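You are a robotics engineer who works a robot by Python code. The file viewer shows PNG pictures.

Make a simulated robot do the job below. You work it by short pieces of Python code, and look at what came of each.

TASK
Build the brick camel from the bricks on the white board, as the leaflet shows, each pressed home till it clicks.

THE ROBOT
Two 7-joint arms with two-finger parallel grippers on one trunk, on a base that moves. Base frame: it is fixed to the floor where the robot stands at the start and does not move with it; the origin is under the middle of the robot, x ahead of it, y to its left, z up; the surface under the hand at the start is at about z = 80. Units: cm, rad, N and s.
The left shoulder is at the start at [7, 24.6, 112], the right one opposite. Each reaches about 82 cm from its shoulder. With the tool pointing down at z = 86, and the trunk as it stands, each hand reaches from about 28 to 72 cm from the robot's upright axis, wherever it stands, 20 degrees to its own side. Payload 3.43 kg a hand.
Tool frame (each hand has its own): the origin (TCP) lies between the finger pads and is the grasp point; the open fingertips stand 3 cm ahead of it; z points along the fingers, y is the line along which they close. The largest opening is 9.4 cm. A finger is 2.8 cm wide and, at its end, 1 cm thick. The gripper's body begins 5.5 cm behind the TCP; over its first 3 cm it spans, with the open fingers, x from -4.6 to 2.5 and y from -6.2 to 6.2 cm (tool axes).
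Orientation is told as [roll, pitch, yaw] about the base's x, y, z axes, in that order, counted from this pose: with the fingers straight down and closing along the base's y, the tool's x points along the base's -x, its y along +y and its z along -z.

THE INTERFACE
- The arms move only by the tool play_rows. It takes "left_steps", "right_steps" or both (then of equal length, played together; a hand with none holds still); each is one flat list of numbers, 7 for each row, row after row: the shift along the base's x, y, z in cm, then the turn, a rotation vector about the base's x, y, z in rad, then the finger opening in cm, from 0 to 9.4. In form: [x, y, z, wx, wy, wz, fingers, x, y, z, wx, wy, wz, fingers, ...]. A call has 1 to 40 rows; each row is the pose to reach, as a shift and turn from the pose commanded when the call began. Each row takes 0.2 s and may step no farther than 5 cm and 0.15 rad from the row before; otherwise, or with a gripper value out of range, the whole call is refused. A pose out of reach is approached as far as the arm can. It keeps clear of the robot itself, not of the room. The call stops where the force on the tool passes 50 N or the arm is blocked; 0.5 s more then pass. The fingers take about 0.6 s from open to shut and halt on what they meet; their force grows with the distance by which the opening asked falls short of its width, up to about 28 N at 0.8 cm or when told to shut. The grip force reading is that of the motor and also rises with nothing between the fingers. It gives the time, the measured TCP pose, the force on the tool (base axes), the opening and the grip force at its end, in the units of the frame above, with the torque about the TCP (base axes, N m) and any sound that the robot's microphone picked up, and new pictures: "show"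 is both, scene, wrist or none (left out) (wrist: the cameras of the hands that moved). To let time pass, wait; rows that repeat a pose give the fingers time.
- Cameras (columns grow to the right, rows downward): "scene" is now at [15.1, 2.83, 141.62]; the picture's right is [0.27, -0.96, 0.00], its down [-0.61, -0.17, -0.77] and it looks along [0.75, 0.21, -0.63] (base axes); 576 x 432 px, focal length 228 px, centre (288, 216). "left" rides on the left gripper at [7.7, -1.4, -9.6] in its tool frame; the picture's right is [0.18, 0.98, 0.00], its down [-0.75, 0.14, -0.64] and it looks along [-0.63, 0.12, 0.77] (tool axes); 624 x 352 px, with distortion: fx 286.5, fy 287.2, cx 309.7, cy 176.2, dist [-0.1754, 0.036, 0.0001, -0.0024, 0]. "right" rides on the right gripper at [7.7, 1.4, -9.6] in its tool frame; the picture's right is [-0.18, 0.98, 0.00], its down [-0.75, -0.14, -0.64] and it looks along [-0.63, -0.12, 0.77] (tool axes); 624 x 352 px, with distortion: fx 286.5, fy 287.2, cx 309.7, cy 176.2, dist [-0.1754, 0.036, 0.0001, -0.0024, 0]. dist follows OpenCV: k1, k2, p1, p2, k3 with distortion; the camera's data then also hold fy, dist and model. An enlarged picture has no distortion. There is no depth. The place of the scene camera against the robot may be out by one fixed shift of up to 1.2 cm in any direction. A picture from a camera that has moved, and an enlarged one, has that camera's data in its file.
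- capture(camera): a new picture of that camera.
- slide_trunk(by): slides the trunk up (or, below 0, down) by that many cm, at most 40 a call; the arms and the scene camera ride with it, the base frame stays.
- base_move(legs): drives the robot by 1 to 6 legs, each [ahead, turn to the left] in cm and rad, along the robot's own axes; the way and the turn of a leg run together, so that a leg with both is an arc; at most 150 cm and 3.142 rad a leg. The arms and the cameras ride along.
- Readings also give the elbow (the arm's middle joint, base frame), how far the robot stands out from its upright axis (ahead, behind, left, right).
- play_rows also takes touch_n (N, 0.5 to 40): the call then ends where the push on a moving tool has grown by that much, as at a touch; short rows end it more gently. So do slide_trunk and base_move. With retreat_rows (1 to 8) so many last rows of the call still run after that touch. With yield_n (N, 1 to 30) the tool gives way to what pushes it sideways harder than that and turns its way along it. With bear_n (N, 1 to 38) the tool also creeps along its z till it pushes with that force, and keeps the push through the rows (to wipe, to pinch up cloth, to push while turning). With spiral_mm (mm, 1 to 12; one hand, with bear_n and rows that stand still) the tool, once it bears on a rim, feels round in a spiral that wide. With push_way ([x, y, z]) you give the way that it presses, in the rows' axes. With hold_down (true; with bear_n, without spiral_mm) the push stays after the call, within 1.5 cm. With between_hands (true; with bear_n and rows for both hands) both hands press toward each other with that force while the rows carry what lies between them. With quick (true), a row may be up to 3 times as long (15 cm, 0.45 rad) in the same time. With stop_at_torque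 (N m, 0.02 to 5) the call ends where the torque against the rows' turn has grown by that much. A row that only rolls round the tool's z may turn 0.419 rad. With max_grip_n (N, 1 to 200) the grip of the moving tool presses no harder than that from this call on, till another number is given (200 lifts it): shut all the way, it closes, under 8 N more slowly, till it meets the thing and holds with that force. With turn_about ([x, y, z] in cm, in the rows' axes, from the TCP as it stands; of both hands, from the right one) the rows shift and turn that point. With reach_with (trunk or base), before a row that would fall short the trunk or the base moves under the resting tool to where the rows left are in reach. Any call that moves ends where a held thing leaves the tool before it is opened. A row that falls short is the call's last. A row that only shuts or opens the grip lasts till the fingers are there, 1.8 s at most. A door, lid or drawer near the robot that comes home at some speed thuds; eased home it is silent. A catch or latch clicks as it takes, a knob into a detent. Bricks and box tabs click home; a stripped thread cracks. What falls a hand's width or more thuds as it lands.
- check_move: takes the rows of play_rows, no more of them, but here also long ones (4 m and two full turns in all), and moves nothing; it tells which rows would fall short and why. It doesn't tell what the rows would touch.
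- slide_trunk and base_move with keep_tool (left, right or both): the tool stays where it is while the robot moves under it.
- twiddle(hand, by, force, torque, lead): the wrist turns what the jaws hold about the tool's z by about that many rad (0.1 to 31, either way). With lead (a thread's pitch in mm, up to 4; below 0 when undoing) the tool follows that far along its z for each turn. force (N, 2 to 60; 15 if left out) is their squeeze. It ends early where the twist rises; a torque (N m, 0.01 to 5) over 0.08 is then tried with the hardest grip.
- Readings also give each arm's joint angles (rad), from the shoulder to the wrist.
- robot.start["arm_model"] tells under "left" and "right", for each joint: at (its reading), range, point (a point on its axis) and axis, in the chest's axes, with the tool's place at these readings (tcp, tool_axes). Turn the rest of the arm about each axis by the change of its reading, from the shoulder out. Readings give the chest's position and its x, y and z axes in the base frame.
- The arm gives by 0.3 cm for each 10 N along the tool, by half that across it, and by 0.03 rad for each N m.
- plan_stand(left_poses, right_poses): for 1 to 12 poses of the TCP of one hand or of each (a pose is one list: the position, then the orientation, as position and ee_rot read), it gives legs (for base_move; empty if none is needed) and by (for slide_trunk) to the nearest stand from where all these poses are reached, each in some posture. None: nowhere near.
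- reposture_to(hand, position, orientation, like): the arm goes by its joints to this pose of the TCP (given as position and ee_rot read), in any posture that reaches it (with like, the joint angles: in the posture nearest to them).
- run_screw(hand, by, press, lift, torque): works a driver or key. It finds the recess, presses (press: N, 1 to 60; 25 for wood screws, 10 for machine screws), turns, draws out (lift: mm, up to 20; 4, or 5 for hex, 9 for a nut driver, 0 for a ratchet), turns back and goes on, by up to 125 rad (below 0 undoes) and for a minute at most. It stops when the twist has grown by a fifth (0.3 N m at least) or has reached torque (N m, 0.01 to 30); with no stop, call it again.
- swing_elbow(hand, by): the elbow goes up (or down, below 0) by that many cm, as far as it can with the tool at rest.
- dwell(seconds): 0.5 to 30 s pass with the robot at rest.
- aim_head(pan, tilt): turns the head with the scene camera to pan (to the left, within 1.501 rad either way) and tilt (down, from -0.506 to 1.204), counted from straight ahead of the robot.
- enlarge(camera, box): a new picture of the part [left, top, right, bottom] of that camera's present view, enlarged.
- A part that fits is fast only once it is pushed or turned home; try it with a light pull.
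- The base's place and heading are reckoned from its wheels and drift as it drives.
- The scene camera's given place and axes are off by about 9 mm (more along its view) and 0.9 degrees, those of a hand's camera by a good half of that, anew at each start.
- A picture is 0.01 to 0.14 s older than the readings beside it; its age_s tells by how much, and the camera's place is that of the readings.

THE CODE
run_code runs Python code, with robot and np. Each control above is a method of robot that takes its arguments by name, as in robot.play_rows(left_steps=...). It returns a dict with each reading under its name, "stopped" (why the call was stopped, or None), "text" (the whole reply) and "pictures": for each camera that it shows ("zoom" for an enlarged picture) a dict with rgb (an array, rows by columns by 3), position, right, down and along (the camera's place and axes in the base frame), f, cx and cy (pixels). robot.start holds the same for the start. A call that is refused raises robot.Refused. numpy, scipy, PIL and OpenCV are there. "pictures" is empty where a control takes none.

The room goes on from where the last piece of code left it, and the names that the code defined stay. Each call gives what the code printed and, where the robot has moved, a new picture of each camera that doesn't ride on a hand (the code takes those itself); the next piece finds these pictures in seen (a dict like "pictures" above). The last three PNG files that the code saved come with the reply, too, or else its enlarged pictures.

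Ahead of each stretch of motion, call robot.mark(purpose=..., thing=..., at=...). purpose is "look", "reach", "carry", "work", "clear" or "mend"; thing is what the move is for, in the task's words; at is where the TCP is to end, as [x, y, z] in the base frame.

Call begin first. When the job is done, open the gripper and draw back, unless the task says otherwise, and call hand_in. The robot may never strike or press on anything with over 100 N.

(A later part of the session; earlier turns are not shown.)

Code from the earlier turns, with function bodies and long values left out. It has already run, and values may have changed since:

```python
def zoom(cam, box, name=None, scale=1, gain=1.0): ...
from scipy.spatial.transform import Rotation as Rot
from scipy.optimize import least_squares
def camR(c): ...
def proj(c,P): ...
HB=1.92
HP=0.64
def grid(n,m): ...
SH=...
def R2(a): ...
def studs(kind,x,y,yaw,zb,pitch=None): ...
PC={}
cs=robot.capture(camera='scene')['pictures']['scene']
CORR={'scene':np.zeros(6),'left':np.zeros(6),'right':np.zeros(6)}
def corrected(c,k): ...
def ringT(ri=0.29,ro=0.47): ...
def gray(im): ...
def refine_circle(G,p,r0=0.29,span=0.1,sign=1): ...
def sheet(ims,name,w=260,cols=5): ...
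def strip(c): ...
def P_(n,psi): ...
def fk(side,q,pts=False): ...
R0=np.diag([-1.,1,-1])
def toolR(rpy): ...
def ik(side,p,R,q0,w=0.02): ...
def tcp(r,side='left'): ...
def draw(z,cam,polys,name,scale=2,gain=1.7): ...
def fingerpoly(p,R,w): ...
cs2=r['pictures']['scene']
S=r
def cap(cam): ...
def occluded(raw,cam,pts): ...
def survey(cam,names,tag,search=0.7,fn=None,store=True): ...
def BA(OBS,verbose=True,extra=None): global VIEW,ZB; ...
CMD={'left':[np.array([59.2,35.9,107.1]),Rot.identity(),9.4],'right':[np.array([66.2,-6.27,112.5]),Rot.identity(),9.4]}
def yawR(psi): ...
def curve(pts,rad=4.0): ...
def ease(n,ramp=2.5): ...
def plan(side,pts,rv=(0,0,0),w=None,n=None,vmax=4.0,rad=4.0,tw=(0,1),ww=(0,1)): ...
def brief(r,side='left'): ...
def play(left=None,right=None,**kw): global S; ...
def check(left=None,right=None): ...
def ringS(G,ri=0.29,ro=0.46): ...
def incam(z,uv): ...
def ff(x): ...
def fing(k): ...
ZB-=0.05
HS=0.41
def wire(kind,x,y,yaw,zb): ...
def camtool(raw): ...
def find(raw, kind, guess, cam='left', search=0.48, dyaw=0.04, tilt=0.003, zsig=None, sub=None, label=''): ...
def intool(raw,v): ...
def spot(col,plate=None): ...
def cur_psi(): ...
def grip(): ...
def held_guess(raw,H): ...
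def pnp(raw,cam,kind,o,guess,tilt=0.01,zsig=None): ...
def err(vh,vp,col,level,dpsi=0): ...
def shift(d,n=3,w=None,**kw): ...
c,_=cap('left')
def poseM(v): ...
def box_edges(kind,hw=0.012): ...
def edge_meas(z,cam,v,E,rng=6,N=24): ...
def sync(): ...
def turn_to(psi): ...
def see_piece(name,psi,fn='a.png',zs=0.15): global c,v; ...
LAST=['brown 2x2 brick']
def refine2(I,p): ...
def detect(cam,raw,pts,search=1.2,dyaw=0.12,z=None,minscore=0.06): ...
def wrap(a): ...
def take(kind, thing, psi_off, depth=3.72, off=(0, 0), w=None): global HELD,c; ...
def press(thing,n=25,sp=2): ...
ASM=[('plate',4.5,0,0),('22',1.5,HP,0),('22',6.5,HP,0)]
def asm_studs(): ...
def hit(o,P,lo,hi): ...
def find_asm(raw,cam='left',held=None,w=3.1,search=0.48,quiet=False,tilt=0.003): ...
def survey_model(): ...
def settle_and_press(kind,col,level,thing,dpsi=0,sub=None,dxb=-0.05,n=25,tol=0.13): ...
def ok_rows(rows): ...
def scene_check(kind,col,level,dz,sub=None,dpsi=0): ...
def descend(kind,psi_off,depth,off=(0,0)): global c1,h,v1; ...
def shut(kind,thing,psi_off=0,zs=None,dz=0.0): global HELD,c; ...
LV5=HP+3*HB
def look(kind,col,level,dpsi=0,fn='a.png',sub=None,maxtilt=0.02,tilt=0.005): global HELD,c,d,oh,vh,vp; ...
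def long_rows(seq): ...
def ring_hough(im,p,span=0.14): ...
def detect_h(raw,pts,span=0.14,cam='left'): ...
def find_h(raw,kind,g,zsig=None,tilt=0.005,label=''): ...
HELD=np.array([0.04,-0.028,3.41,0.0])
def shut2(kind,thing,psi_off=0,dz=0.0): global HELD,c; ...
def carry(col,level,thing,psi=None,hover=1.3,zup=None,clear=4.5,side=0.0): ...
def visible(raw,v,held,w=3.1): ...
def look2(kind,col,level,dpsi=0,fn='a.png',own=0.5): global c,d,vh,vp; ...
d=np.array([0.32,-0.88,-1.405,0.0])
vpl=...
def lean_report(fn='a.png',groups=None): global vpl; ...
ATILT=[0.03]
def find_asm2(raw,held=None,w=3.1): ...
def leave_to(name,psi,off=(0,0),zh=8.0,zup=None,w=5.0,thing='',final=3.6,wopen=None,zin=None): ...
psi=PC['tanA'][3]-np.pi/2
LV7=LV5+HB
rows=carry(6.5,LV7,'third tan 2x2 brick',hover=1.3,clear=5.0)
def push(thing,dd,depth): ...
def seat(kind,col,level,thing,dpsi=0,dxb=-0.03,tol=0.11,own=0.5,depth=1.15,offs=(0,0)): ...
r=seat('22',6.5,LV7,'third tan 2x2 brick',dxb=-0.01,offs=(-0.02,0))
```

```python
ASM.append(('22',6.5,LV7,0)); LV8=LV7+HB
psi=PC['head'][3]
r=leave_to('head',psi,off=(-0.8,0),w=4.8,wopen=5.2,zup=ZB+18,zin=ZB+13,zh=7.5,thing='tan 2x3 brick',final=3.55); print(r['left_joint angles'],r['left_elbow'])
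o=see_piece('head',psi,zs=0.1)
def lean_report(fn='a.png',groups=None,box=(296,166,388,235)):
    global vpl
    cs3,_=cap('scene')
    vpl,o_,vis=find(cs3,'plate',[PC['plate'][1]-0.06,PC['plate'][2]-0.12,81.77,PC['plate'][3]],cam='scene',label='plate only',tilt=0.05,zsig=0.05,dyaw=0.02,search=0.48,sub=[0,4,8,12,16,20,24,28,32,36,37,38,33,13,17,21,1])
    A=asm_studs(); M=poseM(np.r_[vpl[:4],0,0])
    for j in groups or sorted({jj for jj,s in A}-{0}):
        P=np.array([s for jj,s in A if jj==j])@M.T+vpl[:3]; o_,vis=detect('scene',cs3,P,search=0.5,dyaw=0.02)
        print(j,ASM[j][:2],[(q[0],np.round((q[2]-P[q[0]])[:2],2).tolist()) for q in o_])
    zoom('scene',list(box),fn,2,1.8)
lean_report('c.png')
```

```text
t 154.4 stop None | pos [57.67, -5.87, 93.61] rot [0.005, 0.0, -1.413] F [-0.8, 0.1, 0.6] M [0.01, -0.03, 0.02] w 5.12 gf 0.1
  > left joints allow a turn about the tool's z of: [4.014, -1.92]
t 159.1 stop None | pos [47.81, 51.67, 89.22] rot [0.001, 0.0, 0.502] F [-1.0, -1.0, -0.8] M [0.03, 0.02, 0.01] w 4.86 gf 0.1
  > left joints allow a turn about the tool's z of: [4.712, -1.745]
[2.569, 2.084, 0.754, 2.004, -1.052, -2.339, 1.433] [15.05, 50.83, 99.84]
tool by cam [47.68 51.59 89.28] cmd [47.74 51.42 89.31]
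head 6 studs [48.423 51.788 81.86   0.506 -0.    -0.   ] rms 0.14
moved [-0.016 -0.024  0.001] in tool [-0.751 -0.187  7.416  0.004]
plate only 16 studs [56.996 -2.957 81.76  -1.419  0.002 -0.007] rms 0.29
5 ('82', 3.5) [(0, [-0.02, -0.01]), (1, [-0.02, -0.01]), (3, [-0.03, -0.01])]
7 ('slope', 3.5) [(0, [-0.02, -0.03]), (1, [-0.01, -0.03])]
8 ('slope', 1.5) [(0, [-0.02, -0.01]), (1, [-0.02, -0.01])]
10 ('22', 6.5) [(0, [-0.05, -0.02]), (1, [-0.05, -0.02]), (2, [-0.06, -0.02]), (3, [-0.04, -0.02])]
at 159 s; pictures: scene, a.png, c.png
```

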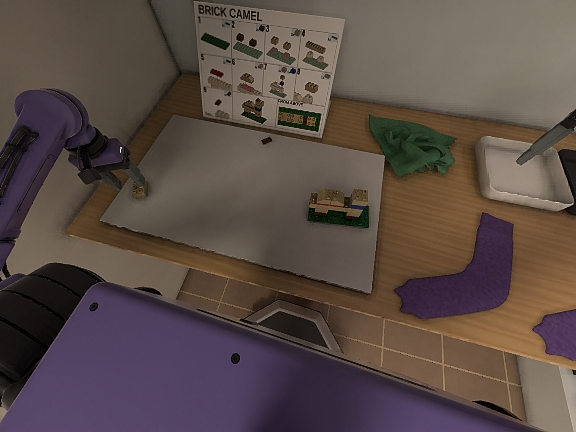

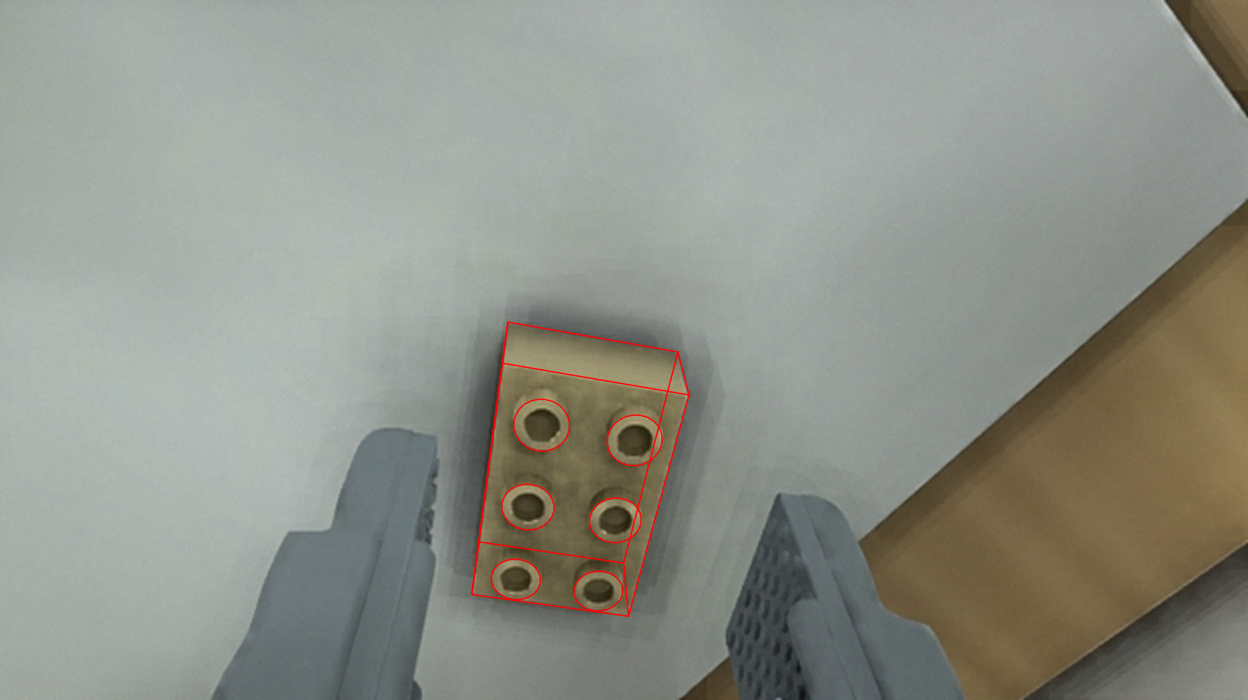

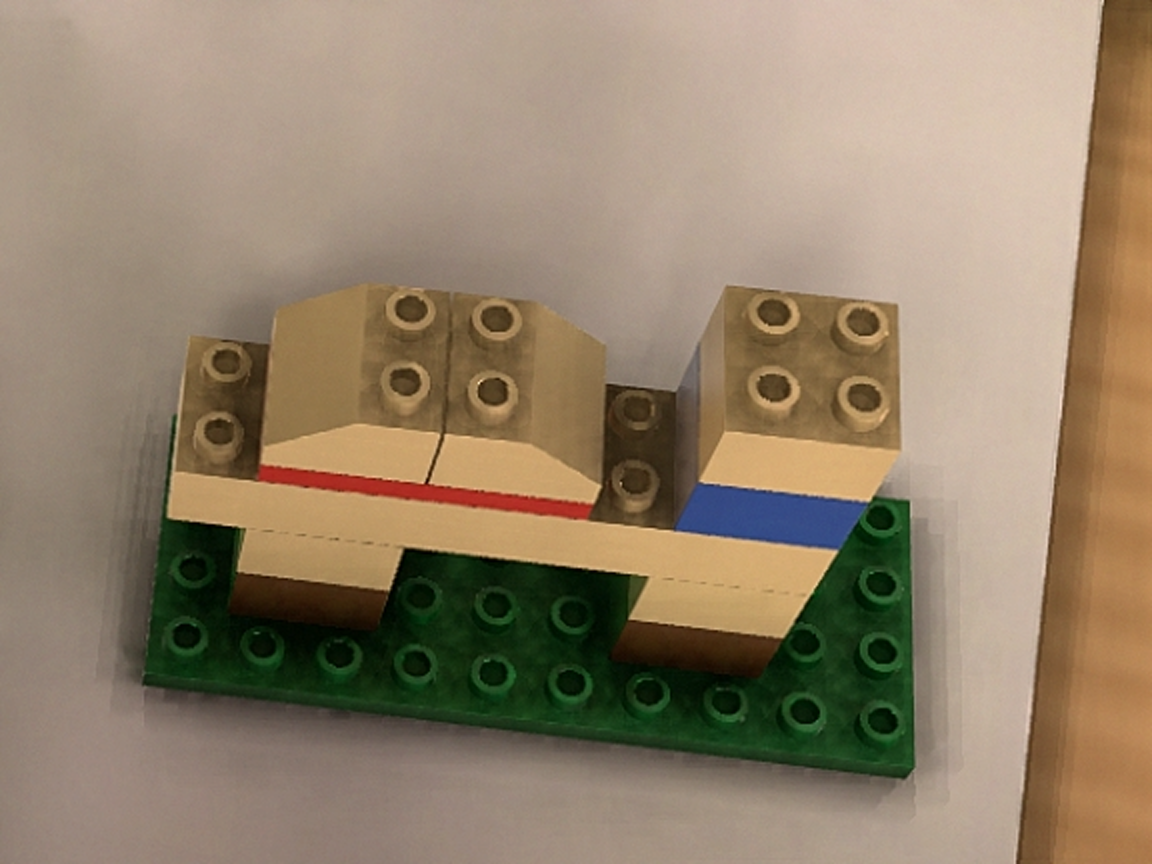

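```python
print(S['text'])
ch=np.array(S['chest position']); q=np.array(S['left_joint angles']); p0=CMD['left'][0]; s=spot(6.5)
C,sv=curve([p0,[p0[0],p0[1],85.4],[p0[0],p0[1],100.5],[s[0],s[1],100.5],[s[0],s[1],95.5]],0.1)
for u in np.linspace(0,1,30):
    p=np.array([np.interp(u*sv[-1],sv,C[:,i]) for i in range(3)]); a=np.interp(u,[0.12,0.94],[0.506,-1.415])
    q,e=ik('left',p-ch,toolR([0,0,a]),q); 
    if round(u*29)%3==0 or u==1: print(p.round(0),q.round(2),round(e,2),(fk('left',q,True)[1][3]+ch).round(0))
```

```text
clock: 159.1
left_position: [47.81, 51.67, 89.22]
left_ee_rot: [0.001, 0.0, 0.502]
left_contact_force: [-1.0, -1.0, -0.8]
left_moment: [0.03, 0.02, 0.01]
left_gripper_width: 4.86
left_gripper_force: 0.1
left_joint angles: [2.569, 2.084, 0.754, 2.004, -1.052, -2.339, 1.433]
left_elbow: [15.05, 50.83, 99.84]
right_position: [58.45, -31.9, 109.93]
right_ee_rot: [0.001, -0.003, -0.6]
right_contact_force: [-0.1, -0.8, 0.3]
right_moment: [0.0, 0.01, 0.0]
right_gripper_width: 9.38
right_gripper_force: 0.0
right_joint angles: [2.775, 0.969, 0.604, 1.845, 1.538, 1.897, -2.588]
right_elbow: [28.66, -47.77, 127.52]
left joints allow a turn about the tool's z of: [4.712, -1.745]
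trunk travel left (down, up): [-69.8, 14.2]
robot x, y, heading: [13.26, -0.26, -0.001]
stands out: [50.1, 27.2, 58.8, 55.5]
chest position: [12.98, 0.03, 111.88]
chest axes: [[1.0, -0.0002, -0.0001], [0.0002, 1.0, -0.0001], [0.0001, 0.0001, 1.0]]
head pan, tilt: [0.298, 1.098]
[48. 51. 89.] [ 2.57  2.08  0.75  2.01 -1.05 -2.33  1.44] 0.0 [ 15.  51. 100.]
[48. 51. 90.] [ 2.56  2.06  0.77  2.01 -1.02 -2.35  1.46] 0.0 [ 15.  51. 101.]
[48. 51. 99.] [ 2.46  1.91  1.02  2.   -0.66 -2.57  1.48] 0.0 [ 17.  53. 105.]
[ 49.  45. 100.] [ 2.48  1.8   1.    2.11 -0.57 -2.51  1.42] 0.0 [ 19.  53. 108.]
[ 50.  37. 100.] [ 2.49  1.6   0.9   2.21 -0.64 -2.24  1.26] 0.0 [ 22.  54. 112.]
[ 52.  28. 100.] [ 2.39  1.3   0.95  2.24 -0.67 -1.94  1.08] 0.0 [ 28.  52. 118.]
[ 53.  20. 100.] [ 2.27  1.    1.07  2.18 -0.68 -1.76  0.94] 0.0 [ 35.  48. 122.]
[ 55.  11. 100.] [ 2.16  0.71  1.18  2.04 -0.66 -1.68  0.81] 0.0 [ 40.  42. 124.]
[ 56.   3. 100.] [ 2.06  0.44  1.28  1.84 -0.65 -1.67  0.66] 0.0 [ 45.  34. 124.]
[ 57.  -5. 100.] [ 1.98  0.16  1.36  1.56 -0.64 -1.73  0.47] 0.0 [ 47.  26. 123.]
[58. -6. 96.] [ 1.88  0.13  1.32  1.57 -0.76 -1.64  0.44] 0.0 [ 48.  26. 120.]
at 159 s; pictures: none, as the robot has not moved
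```

```python
PC['plate'][1:4]=[57.08,-2.84,-1.418]
descend('32',0,3.55,off=(-0.8,0)); print(S['left_elbow'])
assert abs(h[0]+0.8)<0.35 and abs(h[1])<0.4 and abs(h[2]-3.55)<0.25
shut2('32','tan 2x3 brick')
print('before',h.round(3),'after',HELD.round(3))
assert abs(HELD[3])<0.03
rows=carry(7,LV8,'tan 2x3 brick',hover=1.3,clear=5.0); ok_rows(rows); print(rows[[0,4,5,6,-4,-3,-2,-1]].round(2))
```

```text
t 160.4 stop None | pos [47.82, 51.21, 85.36] rot [0.002, 0.002, 0.512] F [0.6, 0.5, 0.3] M [-0.01, 0.02, -0.01] w 4.86 gf 0.0
  > left joints allow a turn about the tool's z of: [4.538, -1.745]
before grip 6 studs [48.477 51.756 81.654  0.507  0.001 -0.002] rms 0.39
in tool [-0.857  0.09   3.569 -0.005]
[14.91, 49.65, 97.99]
t 161.0 stop None | pos [47.76, 51.34, 85.29] rot [0.0, 0.001, 0.507] F [1.0, 0.5, 0.2] M [0.0, -0.02, 0.01] w 3.03 gf 28.1
  > left joints allow a turn about the tool's z of: [4.538, -1.745]
gripped quality [np.float64(1.82), np.float64(1.96), np.float64(1.81), np.float64(1.98), np.float64(1.86), np.float64(1.98)] [48.548 51.707 81.874  0.509  0.003 -0.001] rms 0.29 in tool [-0.882 -0.02   3.49  -0.002]
gripped quality [np.float64(1.8), np.float64(2.02), np.float64(1.84), np.float64(2.01), np.float64(1.91), np.float64(2.07)] [48.555 51.71  81.866  0.508  0.003 -0.002] rms 0.33 in tool [-0.889 -0.02   3.498 -0.003]
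before [-0.857  0.09   3.569 -0.005] after [-0.889 -0.02   3.498 -0.003]
[[  0.     0.     0.8   -0.     0.    -0.     0.  ]
 [  0.27  -1.59  14.57  -0.     0.    -0.34   0.  ]
 [  0.93  -5.43  15.1   -0.     0.    -0.46   0.  ]
 [  1.61  -9.35  15.1   -0.     0.    -0.58   0.  ]
 [  9.03 -52.48  15.1   -0.     0.    -1.86   0.  ]
 [  9.67 -56.23  14.28  -0.     0.    -1.93   0.  ]
 [  9.84 -57.22  12.2   -0.     0.    -1.93   0.  ]
 [  9.85 -57.25  11.4   -0.     0.    -1.93   0.  ]]
at 161 s; pictures: scene, a.png, c.png
```

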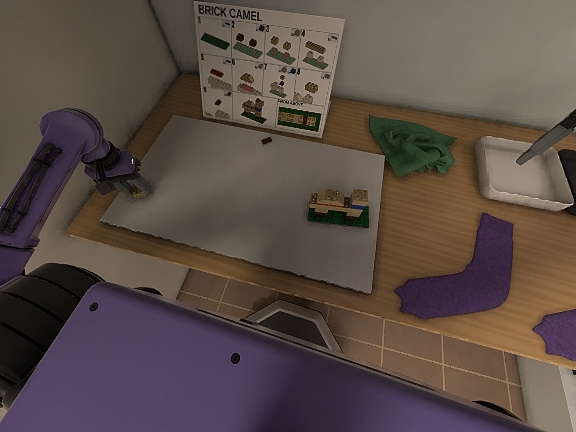

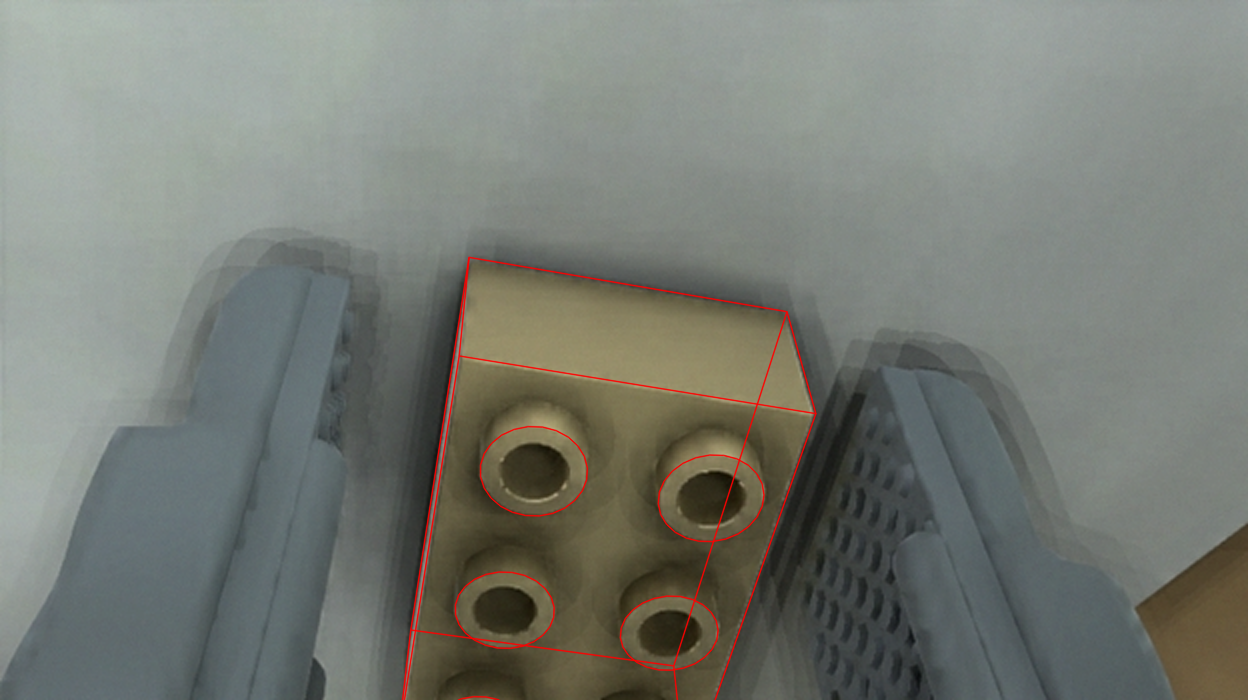

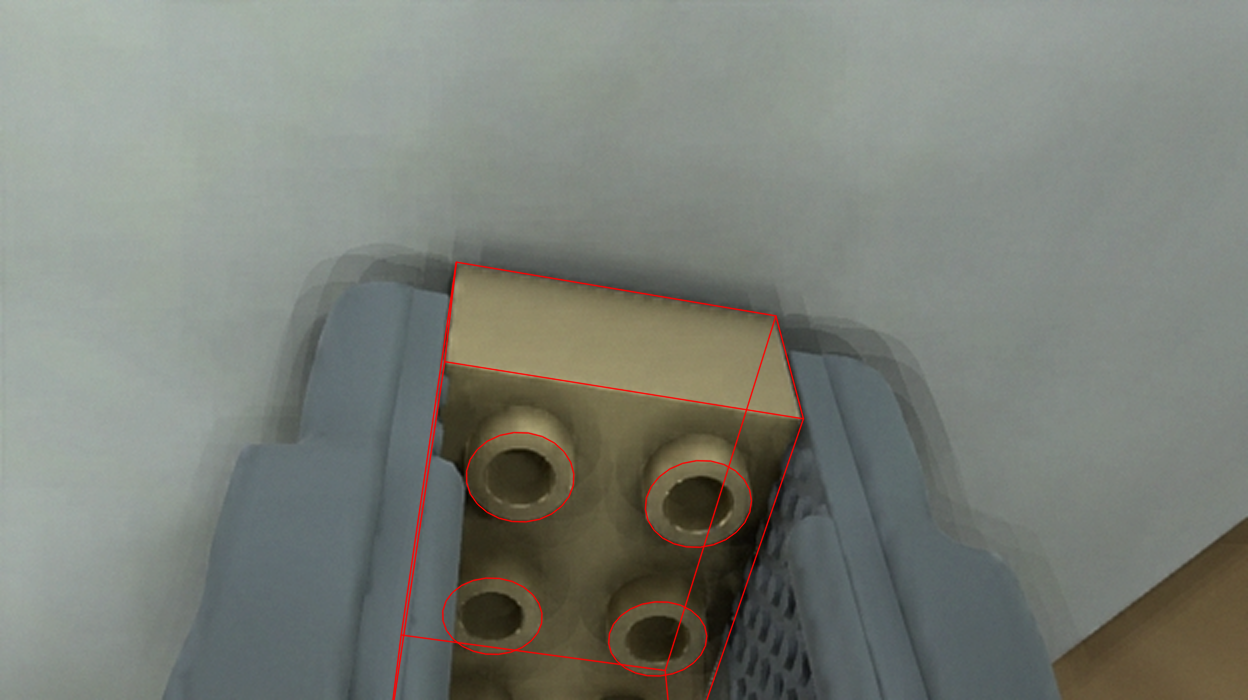

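```python
r=play(rows); print(r['left_joint angles'],r['left_elbow'])
look2('32',7,LV8)
```

```text
t 165.7 stop None | pos [57.47, -6.01, 96.85] rot [-0.001, 0.0, -1.417] F [-0.5, -0.8, 0.1] M [0.01, -0.02, 0.02] w 3.03 gf 28.1
  > left joints allow a turn about the tool's z of: [4.189, -3.142]
[1.963, 0.127, 1.276, 1.571, -0.693, -1.609, 0.403] [47.32, 25.49, 121.93]
tool by cam [57.42 -6.04 96.74] cmd [57.57 -5.91 96.85]
held quality [np.float64(1.75), np.float64(1.83), np.float64(1.73), np.float64(1.95), np.float64(1.88), np.float64(2.11)] [57.53  -6.894 93.261 -1.416  0.    -0.002] rms 0.82 in tool [-0.86  -0.03   3.474 -0.001]
was [-0.889 -0.02   3.498 -0.003]
model 9 / 9 studs [57.149 -2.857 81.735 -1.418  0.003 -0.001] rms 0.69 {0: (5, 0.3), 5: (2, 1.7), 7: (2, 0.4)}
to seat: now [ 0.217  0.05  -1.299 -0.002] by grip [ 0.203  0.078 -1.275 -0.   ]
at 166 s; pictures: scene, a.png, b.png
```

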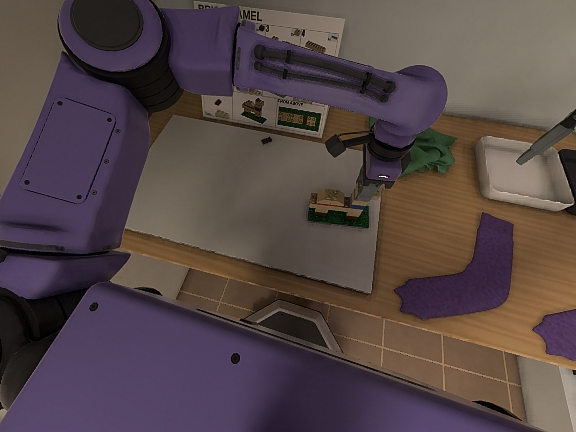

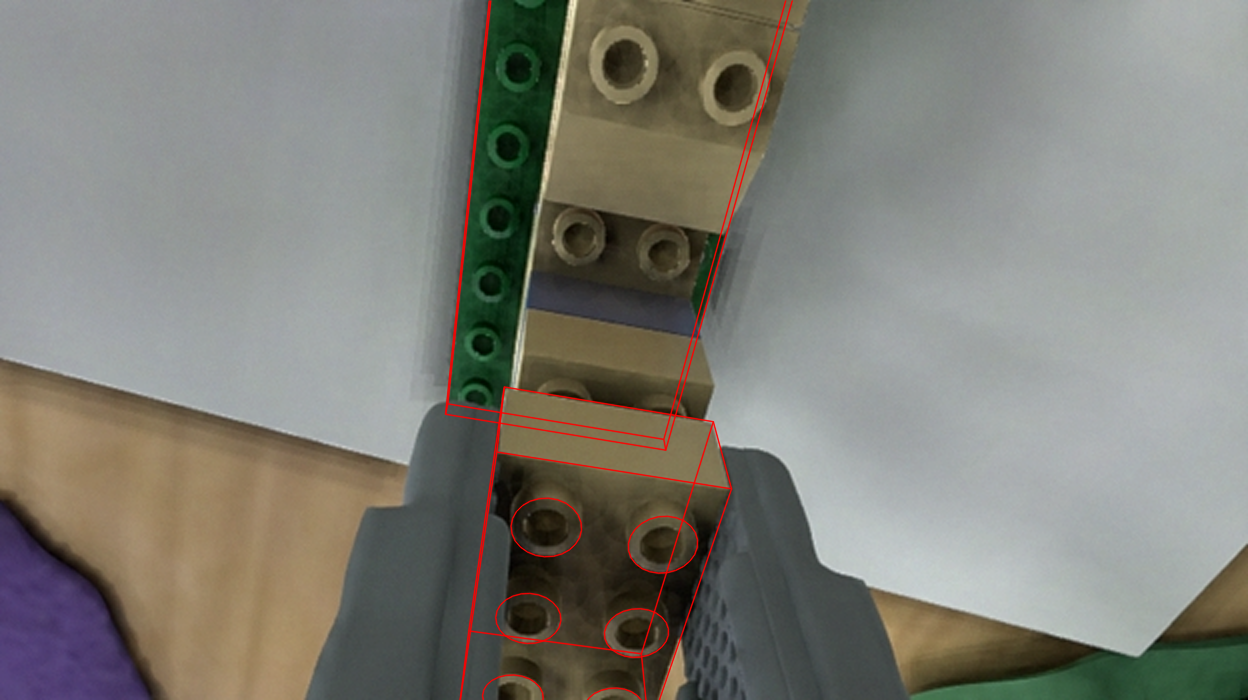

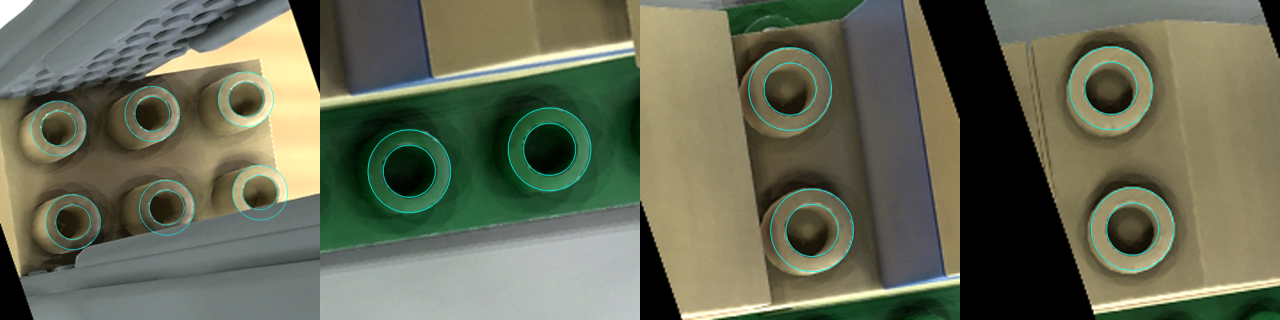

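```python
r=seat('32',7,LV8,'tan 2x3 brick',dxb=-0.04,offs=(-0.025,0))
```

```text
t 166.5 stop None | pos [57.71, -5.84, 96.18] rot [0.001, -0.001, -1.414] F [-0.9, -0.1, -0.5] M [-0.03, 0.0, 0.0] w 3.03 gf 27.8
  > left joints allow a turn about the tool's z of: [4.189, -3.142]
tool by cam [57.59 -6.13 96.12] cmd [57.72 -5.85 96.14]
held quality [np.float64(1.78), np.float64(1.82), np.float64(1.73), np.float64(1.99), np.float64(1.87), np.float64(2.11)] [57.703 -6.989 92.644 -1.416 -0.    -0.003] rms 0.71 in tool [-0.862 -0.026  3.48  -0.001]
was [-0.889 -0.02   3.498 -0.003]
model 9 / 9 studs [57.134 -2.966 81.843 -1.419  0.003 -0.001] rms 0.87 {0: (5, 0.9), 5: (2, 1.8), 7: (2, 0.5)}
to seat: now [ 0.024  0.043 -0.57  -0.003] by grip [ 0.013  0.07  -0.553 -0.001]
t 168.0 stop None | pos [57.54, -5.89, 95.34] rot [0.009, -0.004, -1.416] F [1.1, -0.8, 26.0] M [0.1, 0.06, -0.05] w 3.03 gf 28.3
  > left joints allow a turn about the tool's z of: [4.014, -3.142]
  > heard: click
tool by cam [57.55 -6.01 95.47] cmd [57.71 -5.8  94.43]
held quality [np.float64(1.76), np.float64(1.8), np.float64(1.71), np.float64(1.93), np.float64(1.89), np.float64(2.07)] [57.68  -6.875 92.007 -1.417 -0.    -0.004] rms 0.91 in tool [-0.856 -0.039  3.467 -0.002]
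was [-0.889 -0.02   3.498 -0.003]
model 9 / 9 studs [57.135 -2.895 81.78  -1.421  0.002 -0.003] rms 1.05 {0: (5, 0.8), 5: (2, 2.4), 7: (2, 1.2)}
to seat: now [ 0.021  0.003  0.007 -0.004] by grip [-0.003  0.034  0.038 -0.004]
at 168 s; pictures: scene, a.png, b.png
```

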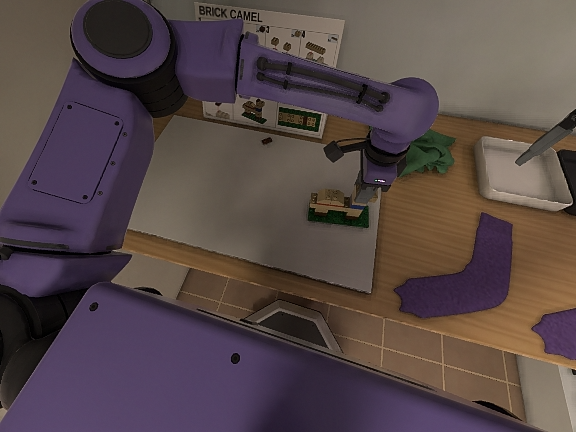

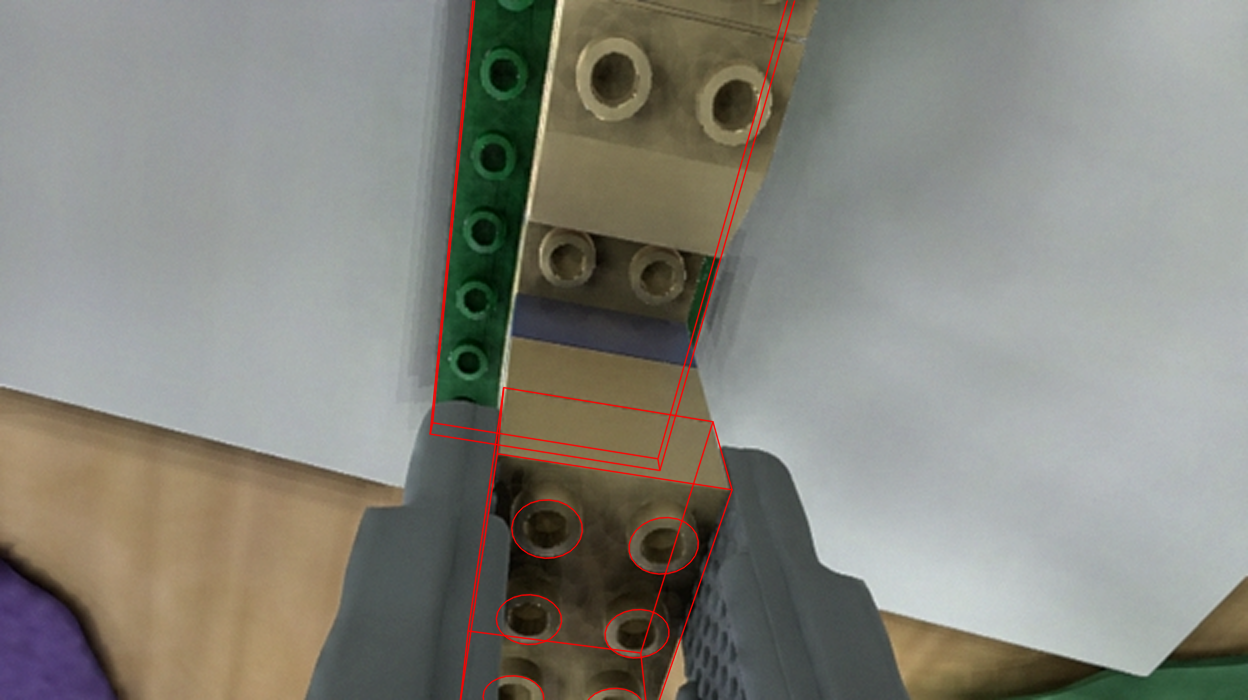

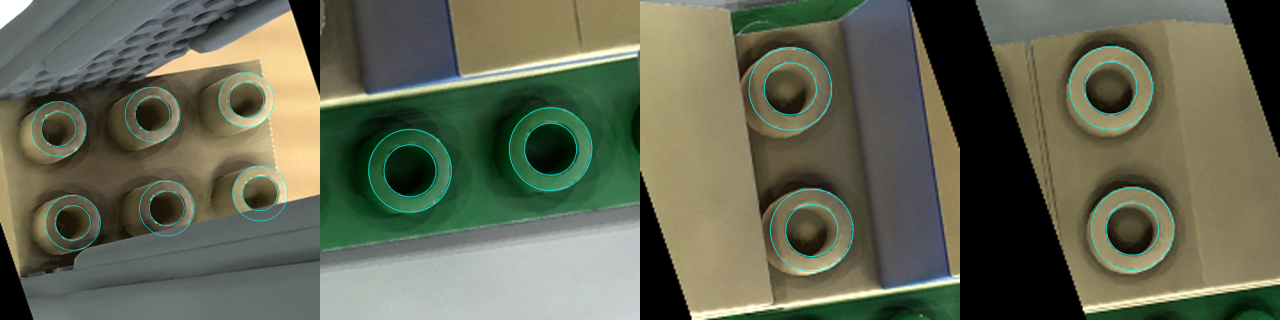

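```python
ASM.append(('32',7,LV8,0)); LV9=LV8+HB
csA=corrected(cs,CORR['scene']); csB=corrected(cs2,CORR['scene']); csN=corrected(cap('scene')[0],CORR['scene'])
# leaflet corners in the first picture (from its enlargement) and the sheet's rectangle
zl_=dict(position=cs['position'],right=cs['right'],down=cs['down'],along=cs['along'],f=985.8,cx=333.4,cy=371.5); zl_=corrected(zl_,CORR['scene'])
uv=np.array([[49,352],[479,414],[525,69],[65,32]],float)
def corners(x):
    a,t,W_,H_=x[2:6]; u=np.array([np.sin(a),-np.cos(a),0]); n=np.array([np.cos(a),np.sin(a),0]); up=n*np.sin(t)+[0,0,np.cos(t)]
    o=np.array([x[0],x[1],81.3]); return np.array([o,o+u*W_,o+u*W_+up*H_,o+up*H_])
s=least_squares(lambda x:(proj(zl_,corners(x))-uv).ravel(),[82,50,0.04,0.35,42,30]); print(s.x.round(2),s.fun.round(1)); print(corners(s.x).round(1))
```

```text
[81.35 49.22  0.04  0.52 41.69 29.88] [-0.   0.2 -0.1 -0.2  0.1  0.2  0.  -0.2]
[[ 81.4  49.2  81.3]
 [ 83.2   7.6  81.3]
 [ 98.    8.2 107.2]
 [ 96.2  49.9 107.2]]
at 168 s; pictures: none, as the robot has not moved
```

```python
p0=CMD['left'][0].copy(); a0=cur_psi(); E=PC['ears']; s=spot(6); pe=E[3]-np.pi
seq=[([p0[0],p0[1],101.5],a0),([E[1],E[2],95],pe),([E[1],E[2],84.9],pe),([E[1],E[2],101],pe),([s[0],s[1],102],a0),([s[0],s[1],96.5],a0)]
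print(robot.check_move(left_steps=long_rows(seq))['text'])
q=np.array(S['left_joint angles'])
for p,a in seq:
    q,e=ik('left',np.array(p)-np.array(S['chest position']),toolR([0,0,a]),q); print(np.round(p),round(a,2),q.round(2),round(e,2))
```

```text
every row is in reach
[ 58.  -6. 102.] -1.42 [ 2.02  0.13  1.32  1.52 -0.59 -1.71  0.4 ] 0.0
[76. 24. 95.] -2.37 [ 1.68  0.57  1.43  1.09 -0.85 -1.88 -1.26] 0.0
[76. 24. 85.] -2.37 [ 1.52  0.54  1.4   1.05 -1.02 -1.65 -1.37] 0.0
[ 76.  24. 101.] -2.37 [ 1.79  0.54  1.42  1.05 -0.72 -2.   -1.21] 0.0
[ 57.  -5. 102.] -1.42 [ 2.17  0.11  1.18  1.55 -0.48 -1.58  0.28] 0.0
[57. -5. 96.] -1.42 [ 2.09  0.09  1.13  1.58 -0.6  -1.46  0.27] 0.0
at 168 s; pictures: scene
```

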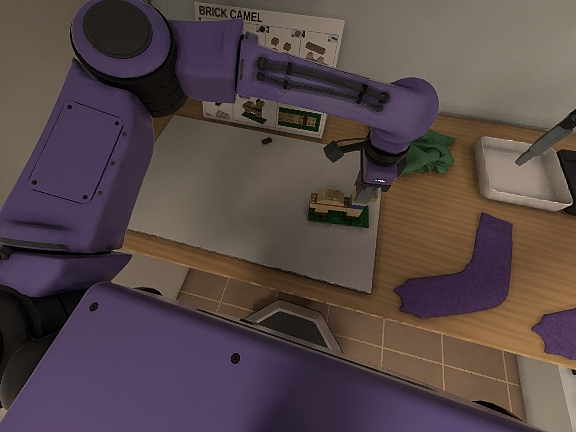

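```python
PC['ears'][3]=float(pe); PC['plate'][1:4]=[57.10,-2.87,-1.420]
r=leave_to('ears',pe,w=4.8,wopen=5.2,zup=ZB+20,zin=ZB+13,zh=7.0,thing='brown 1x2 plate',final=3.15); print(r['left_joint angles'],r['left_elbow'])
o=see_piece('ears',pe,zs=0.07)
lean_report('c.png',box=(296,160,396,235))
```

```text
t 169.6 stop None | pos [57.68, -5.82, 95.49] rot [0.002, -0.003, -1.416] F [-0.5, 0.5, 0.4] M [0.0, 0.0, -0.02] w 5.17 gf 0.1
  > left joints allow a turn about the tool's z of: [4.014, -3.142]
t 173.1 stop None | pos [76.19, 23.96, 88.71] rot [0.0, 0.0, -2.361] F [-0.6, 0.3, 0.0] M [-0.01, 0.02, -0.01] w 4.85 gf 0.1
  > left joints allow a turn about the tool's z of: [1.745, -5.061]
[1.543, 0.579, 1.482, 1.103, -0.998, -1.766, -1.293] [46.37, 38.18, 110.97]
tool by cam [76.15 23.8  88.72] cmd [76.23 23.91 88.81]
ears 2 studs [76.449 24.032 81.801 -2.367  0.     0.   ] rms 0.04
moved [0.221 0.121 0.   ] in tool [ 0.366  0.037  6.915 -0.004]
plate only 16 studs [56.981 -2.968 81.777 -1.42   0.001  0.001] rms 0.27
5 ('82', 3.5) [(0, [-0.0, -0.01]), (1, [-0.0, -0.01])]
7 ('slope', 3.5) [(0, [-0.01, -0.02]), (1, [0.0, -0.02])]
8 ('slope', 1.5) [(0, [-0.0, -0.01]), (1, [-0.01, -0.01])]
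11 ('32', 7) [(0, [-0.05, -0.03]), (1, [-0.05, -0.02]), (2, [-0.05, -0.02]), (3, [-0.05, -0.02]), (4, [-0.04, -0.02]), (5, [-0.04, -0.02])]
at 173 s; pictures: scene, a.png, c.png
```

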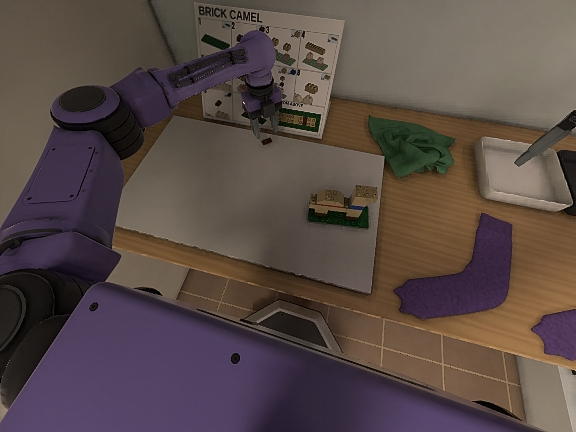

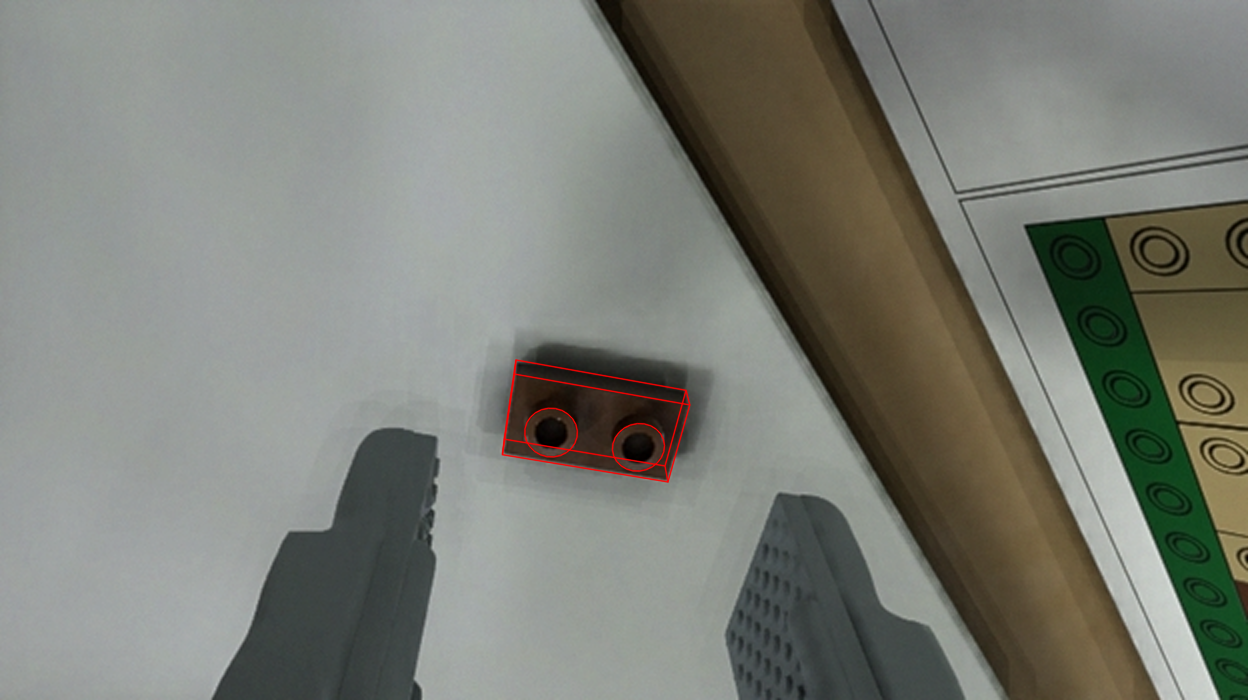

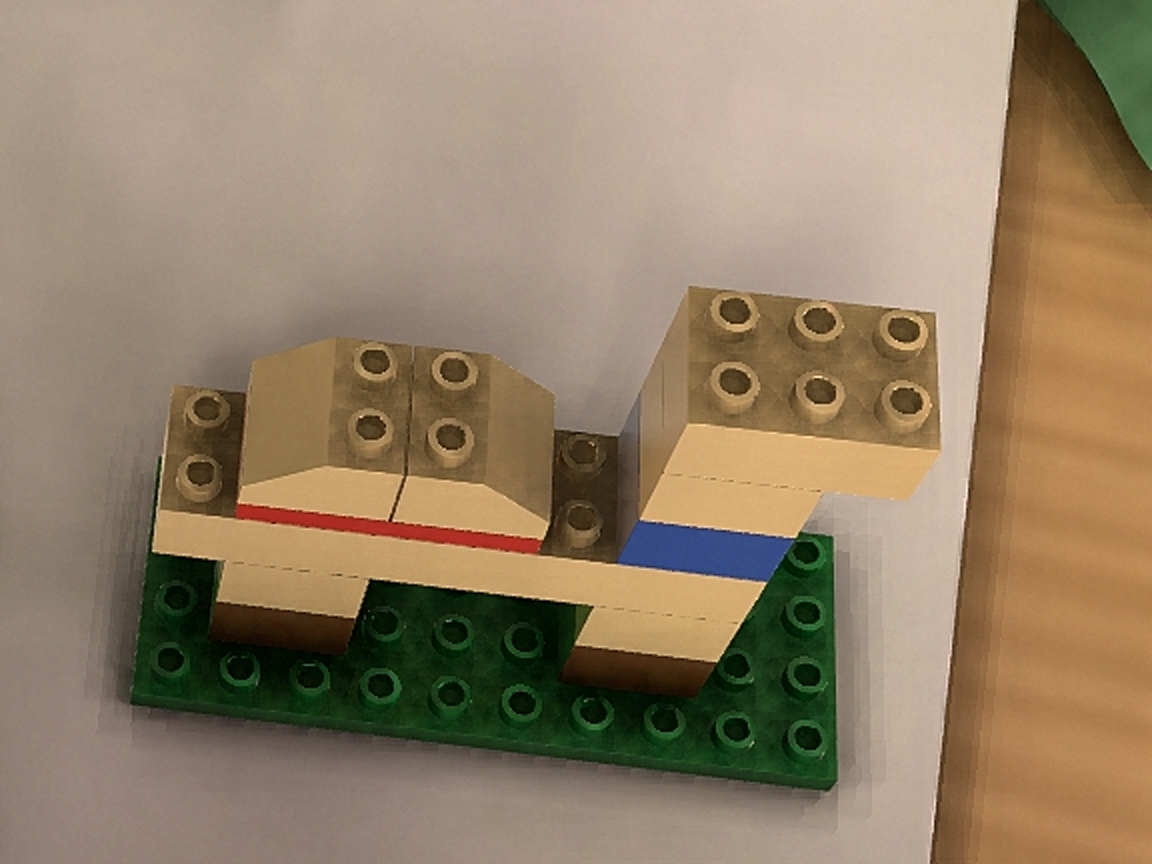

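```python
descend('12p',0,3.17)
```

```text
t 174.3 stop None | pos [76.6, 24.16, 84.96] rot [0.0, 0.0, -2.372] F [-0.6, 0.5, 0.6] M [0.02, -0.04, 0.01] w 4.85 gf 0.1
  > left joints allow a turn about the tool's z of: [1.745, -5.061]
before grip 2 studs [76.372 24.139 81.701 -2.368  0.     0.   ] rms 0.11
in tool [-0.077 -0.016  3.187  0.003]
at 174 s; pictures: scene, a.png
```

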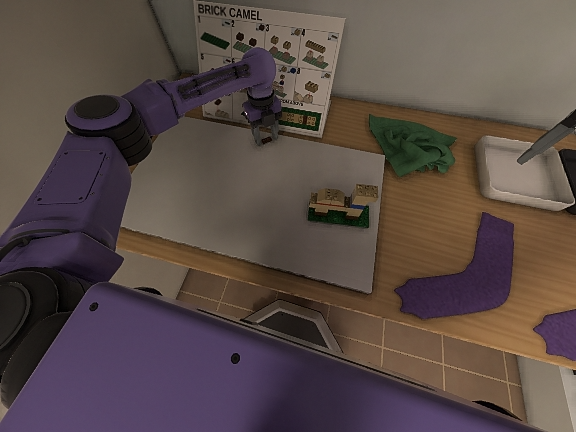

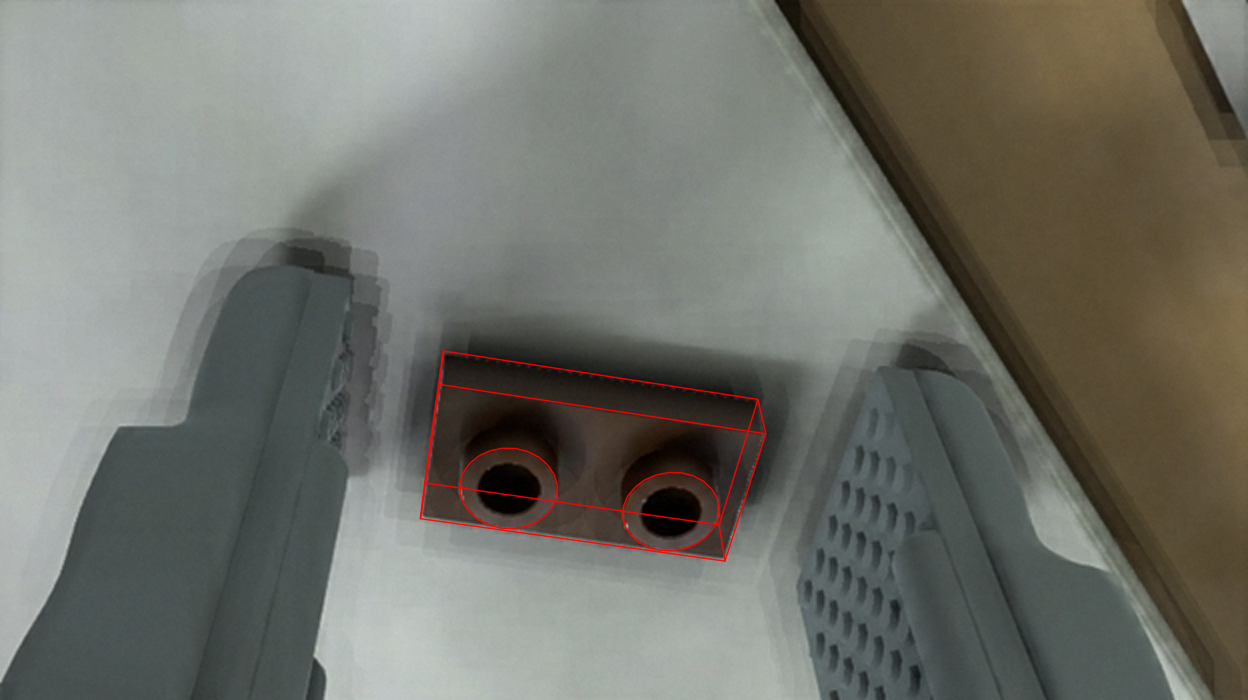

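```python
shut2('12p','brown 1x2 plate')
print('before',h.round(3),'after',HELD.round(3))
rows=carry(6,LV9,'brown 1x2 plate',hover=1.3,clear=5.0); ok_rows(rows); print(rows[[0,4,5,6,-4,-3,-2,-1]].round(2))
```

```text
t 175.3 stop None | pos [76.58, 24.21, 84.93] rot [0.002, 0.0, -2.372] F [0.6, 0.5, -0.7] M [0.03, 0.0, -0.02] w 3.11 gf 28.2
  > left joints allow a turn about the tool's z of: [1.745, -5.061]
gripped quality [np.float64(1.62), np.float64(1.57)] [76.358 24.224 82.009 -2.4   -0.    -0.   ] rms 0.06 in tool [-0.018 -0.06   2.921 -0.029]
gripped quality [np.float64(1.75), np.float64(1.75)] [76.36  24.231 82.019 -2.401 -0.    -0.   ] rms 0.0 in tool [-0.012 -0.064  2.912 -0.029]
before [-0.077 -0.016  3.187  0.003] after [-0.012 -0.064  2.912 -0.029]
[[  0.     0.     0.77  -0.    -0.     0.     0.  ]
 [ -0.16  -0.24  14.66  -0.    -0.     0.24   0.  ]
 [ -1.77  -2.74  16.78  -0.    -0.     0.32   0.  ]
 [ -3.88  -5.98  16.82  -0.    -0.     0.41   0.  ]
 [-16.5  -25.45  16.82  -0.    -0.     0.91   0.  ]
 [-18.5  -28.53  15.94  -0.    -0.     0.95   0.  ]
 [-19.01 -29.32  13.89  -0.    -0.     0.95   0.  ]
 [-19.02 -29.34  13.12  -0.    -0.     0.95   0.  ]]
at 175 s; pictures: scene, c.png
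```

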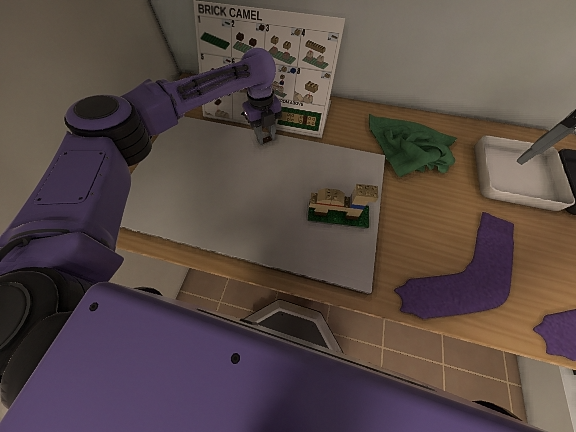

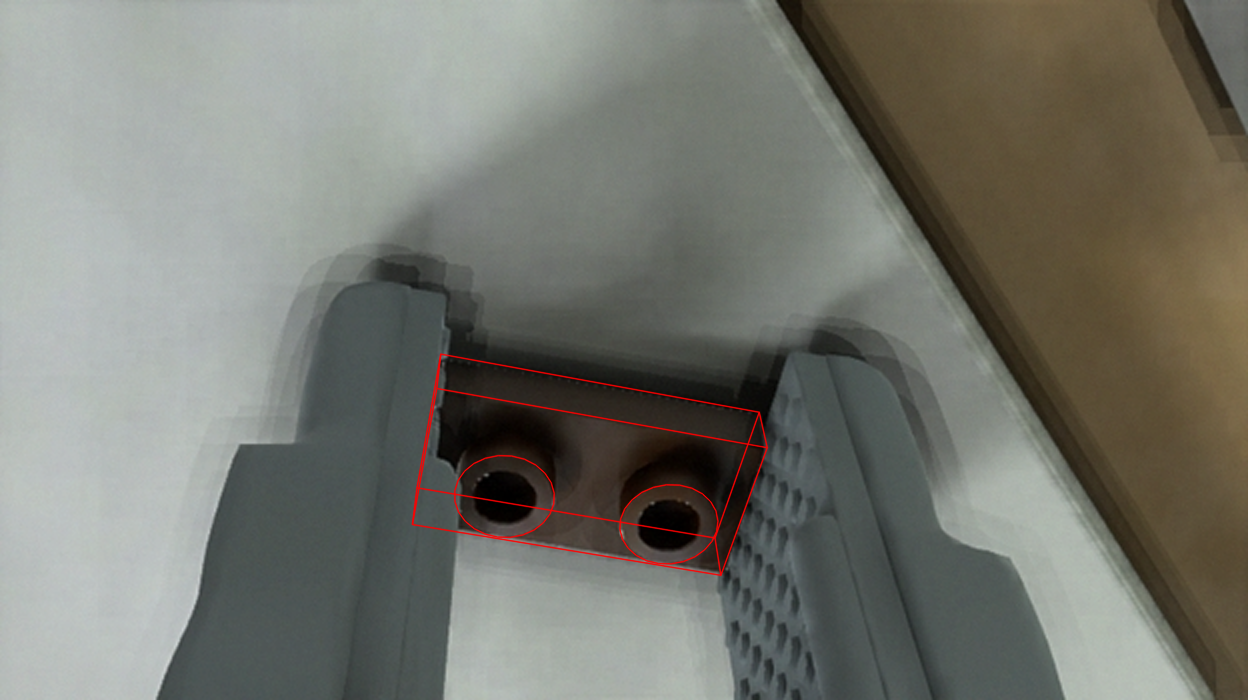

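```python
def ears_fit(raw,show='a.png'):
    o,vis=detect_h(raw,studs('12p',*held_guess(raw,HELD)[[0,1,3,2]]))
    cc=corrected(raw,CORR['left']); p,R=camtool(raw); uv=np.array([q[1] for q in o]); g=np.c_[SH['12p'][0]*1.6,np.full(2,HP+HS)]
    def pose(x):   # x,y,z of the underside in the tool; roll, pitch, yaw
        M=R@R0@Rot.from_rotvec(x[3:6]).as_matrix(); return p+R@x[:3],M
    def f(x):
        t,M=pose(x); q=(g@M.T+t-cc['position'])@camR(cc).T
        mid=(t+M@[0,0,0.4]-p)@R
        return np.r_[((q[:,:2]/q[:,2:]-uv)/0.0003).ravel(),(mid[1]+0.03)/0.012,x[3]/0.05,x[4]/0.01,x[5]/0.006]
    s=least_squares(f,[-0.05,-0.03,3.0,0,0,0]); print(s.x.round(3),s.fun.round(1),np.sqrt(np.diag(np.linalg.inv(s.jac.T@s.jac))).round(3))
    t,M=pose(s.x); z=zoom('left',[250,110,380,184]); draw(z,'left',[w@M.T+t for w in wire('12p',0,0,0,0)],show,gain=2.6); return s.x
xe=ears_fit(c)
```

```text
[-0.046 -0.017  2.959  0.037  0.    -0.   ] [ 0.1  0.  -0.  -0.  -0.2  0.7  0.  -0. ] [0.026 0.011 0.035 0.009 0.01  0.005]
at 175 s; pictures: a.png
```

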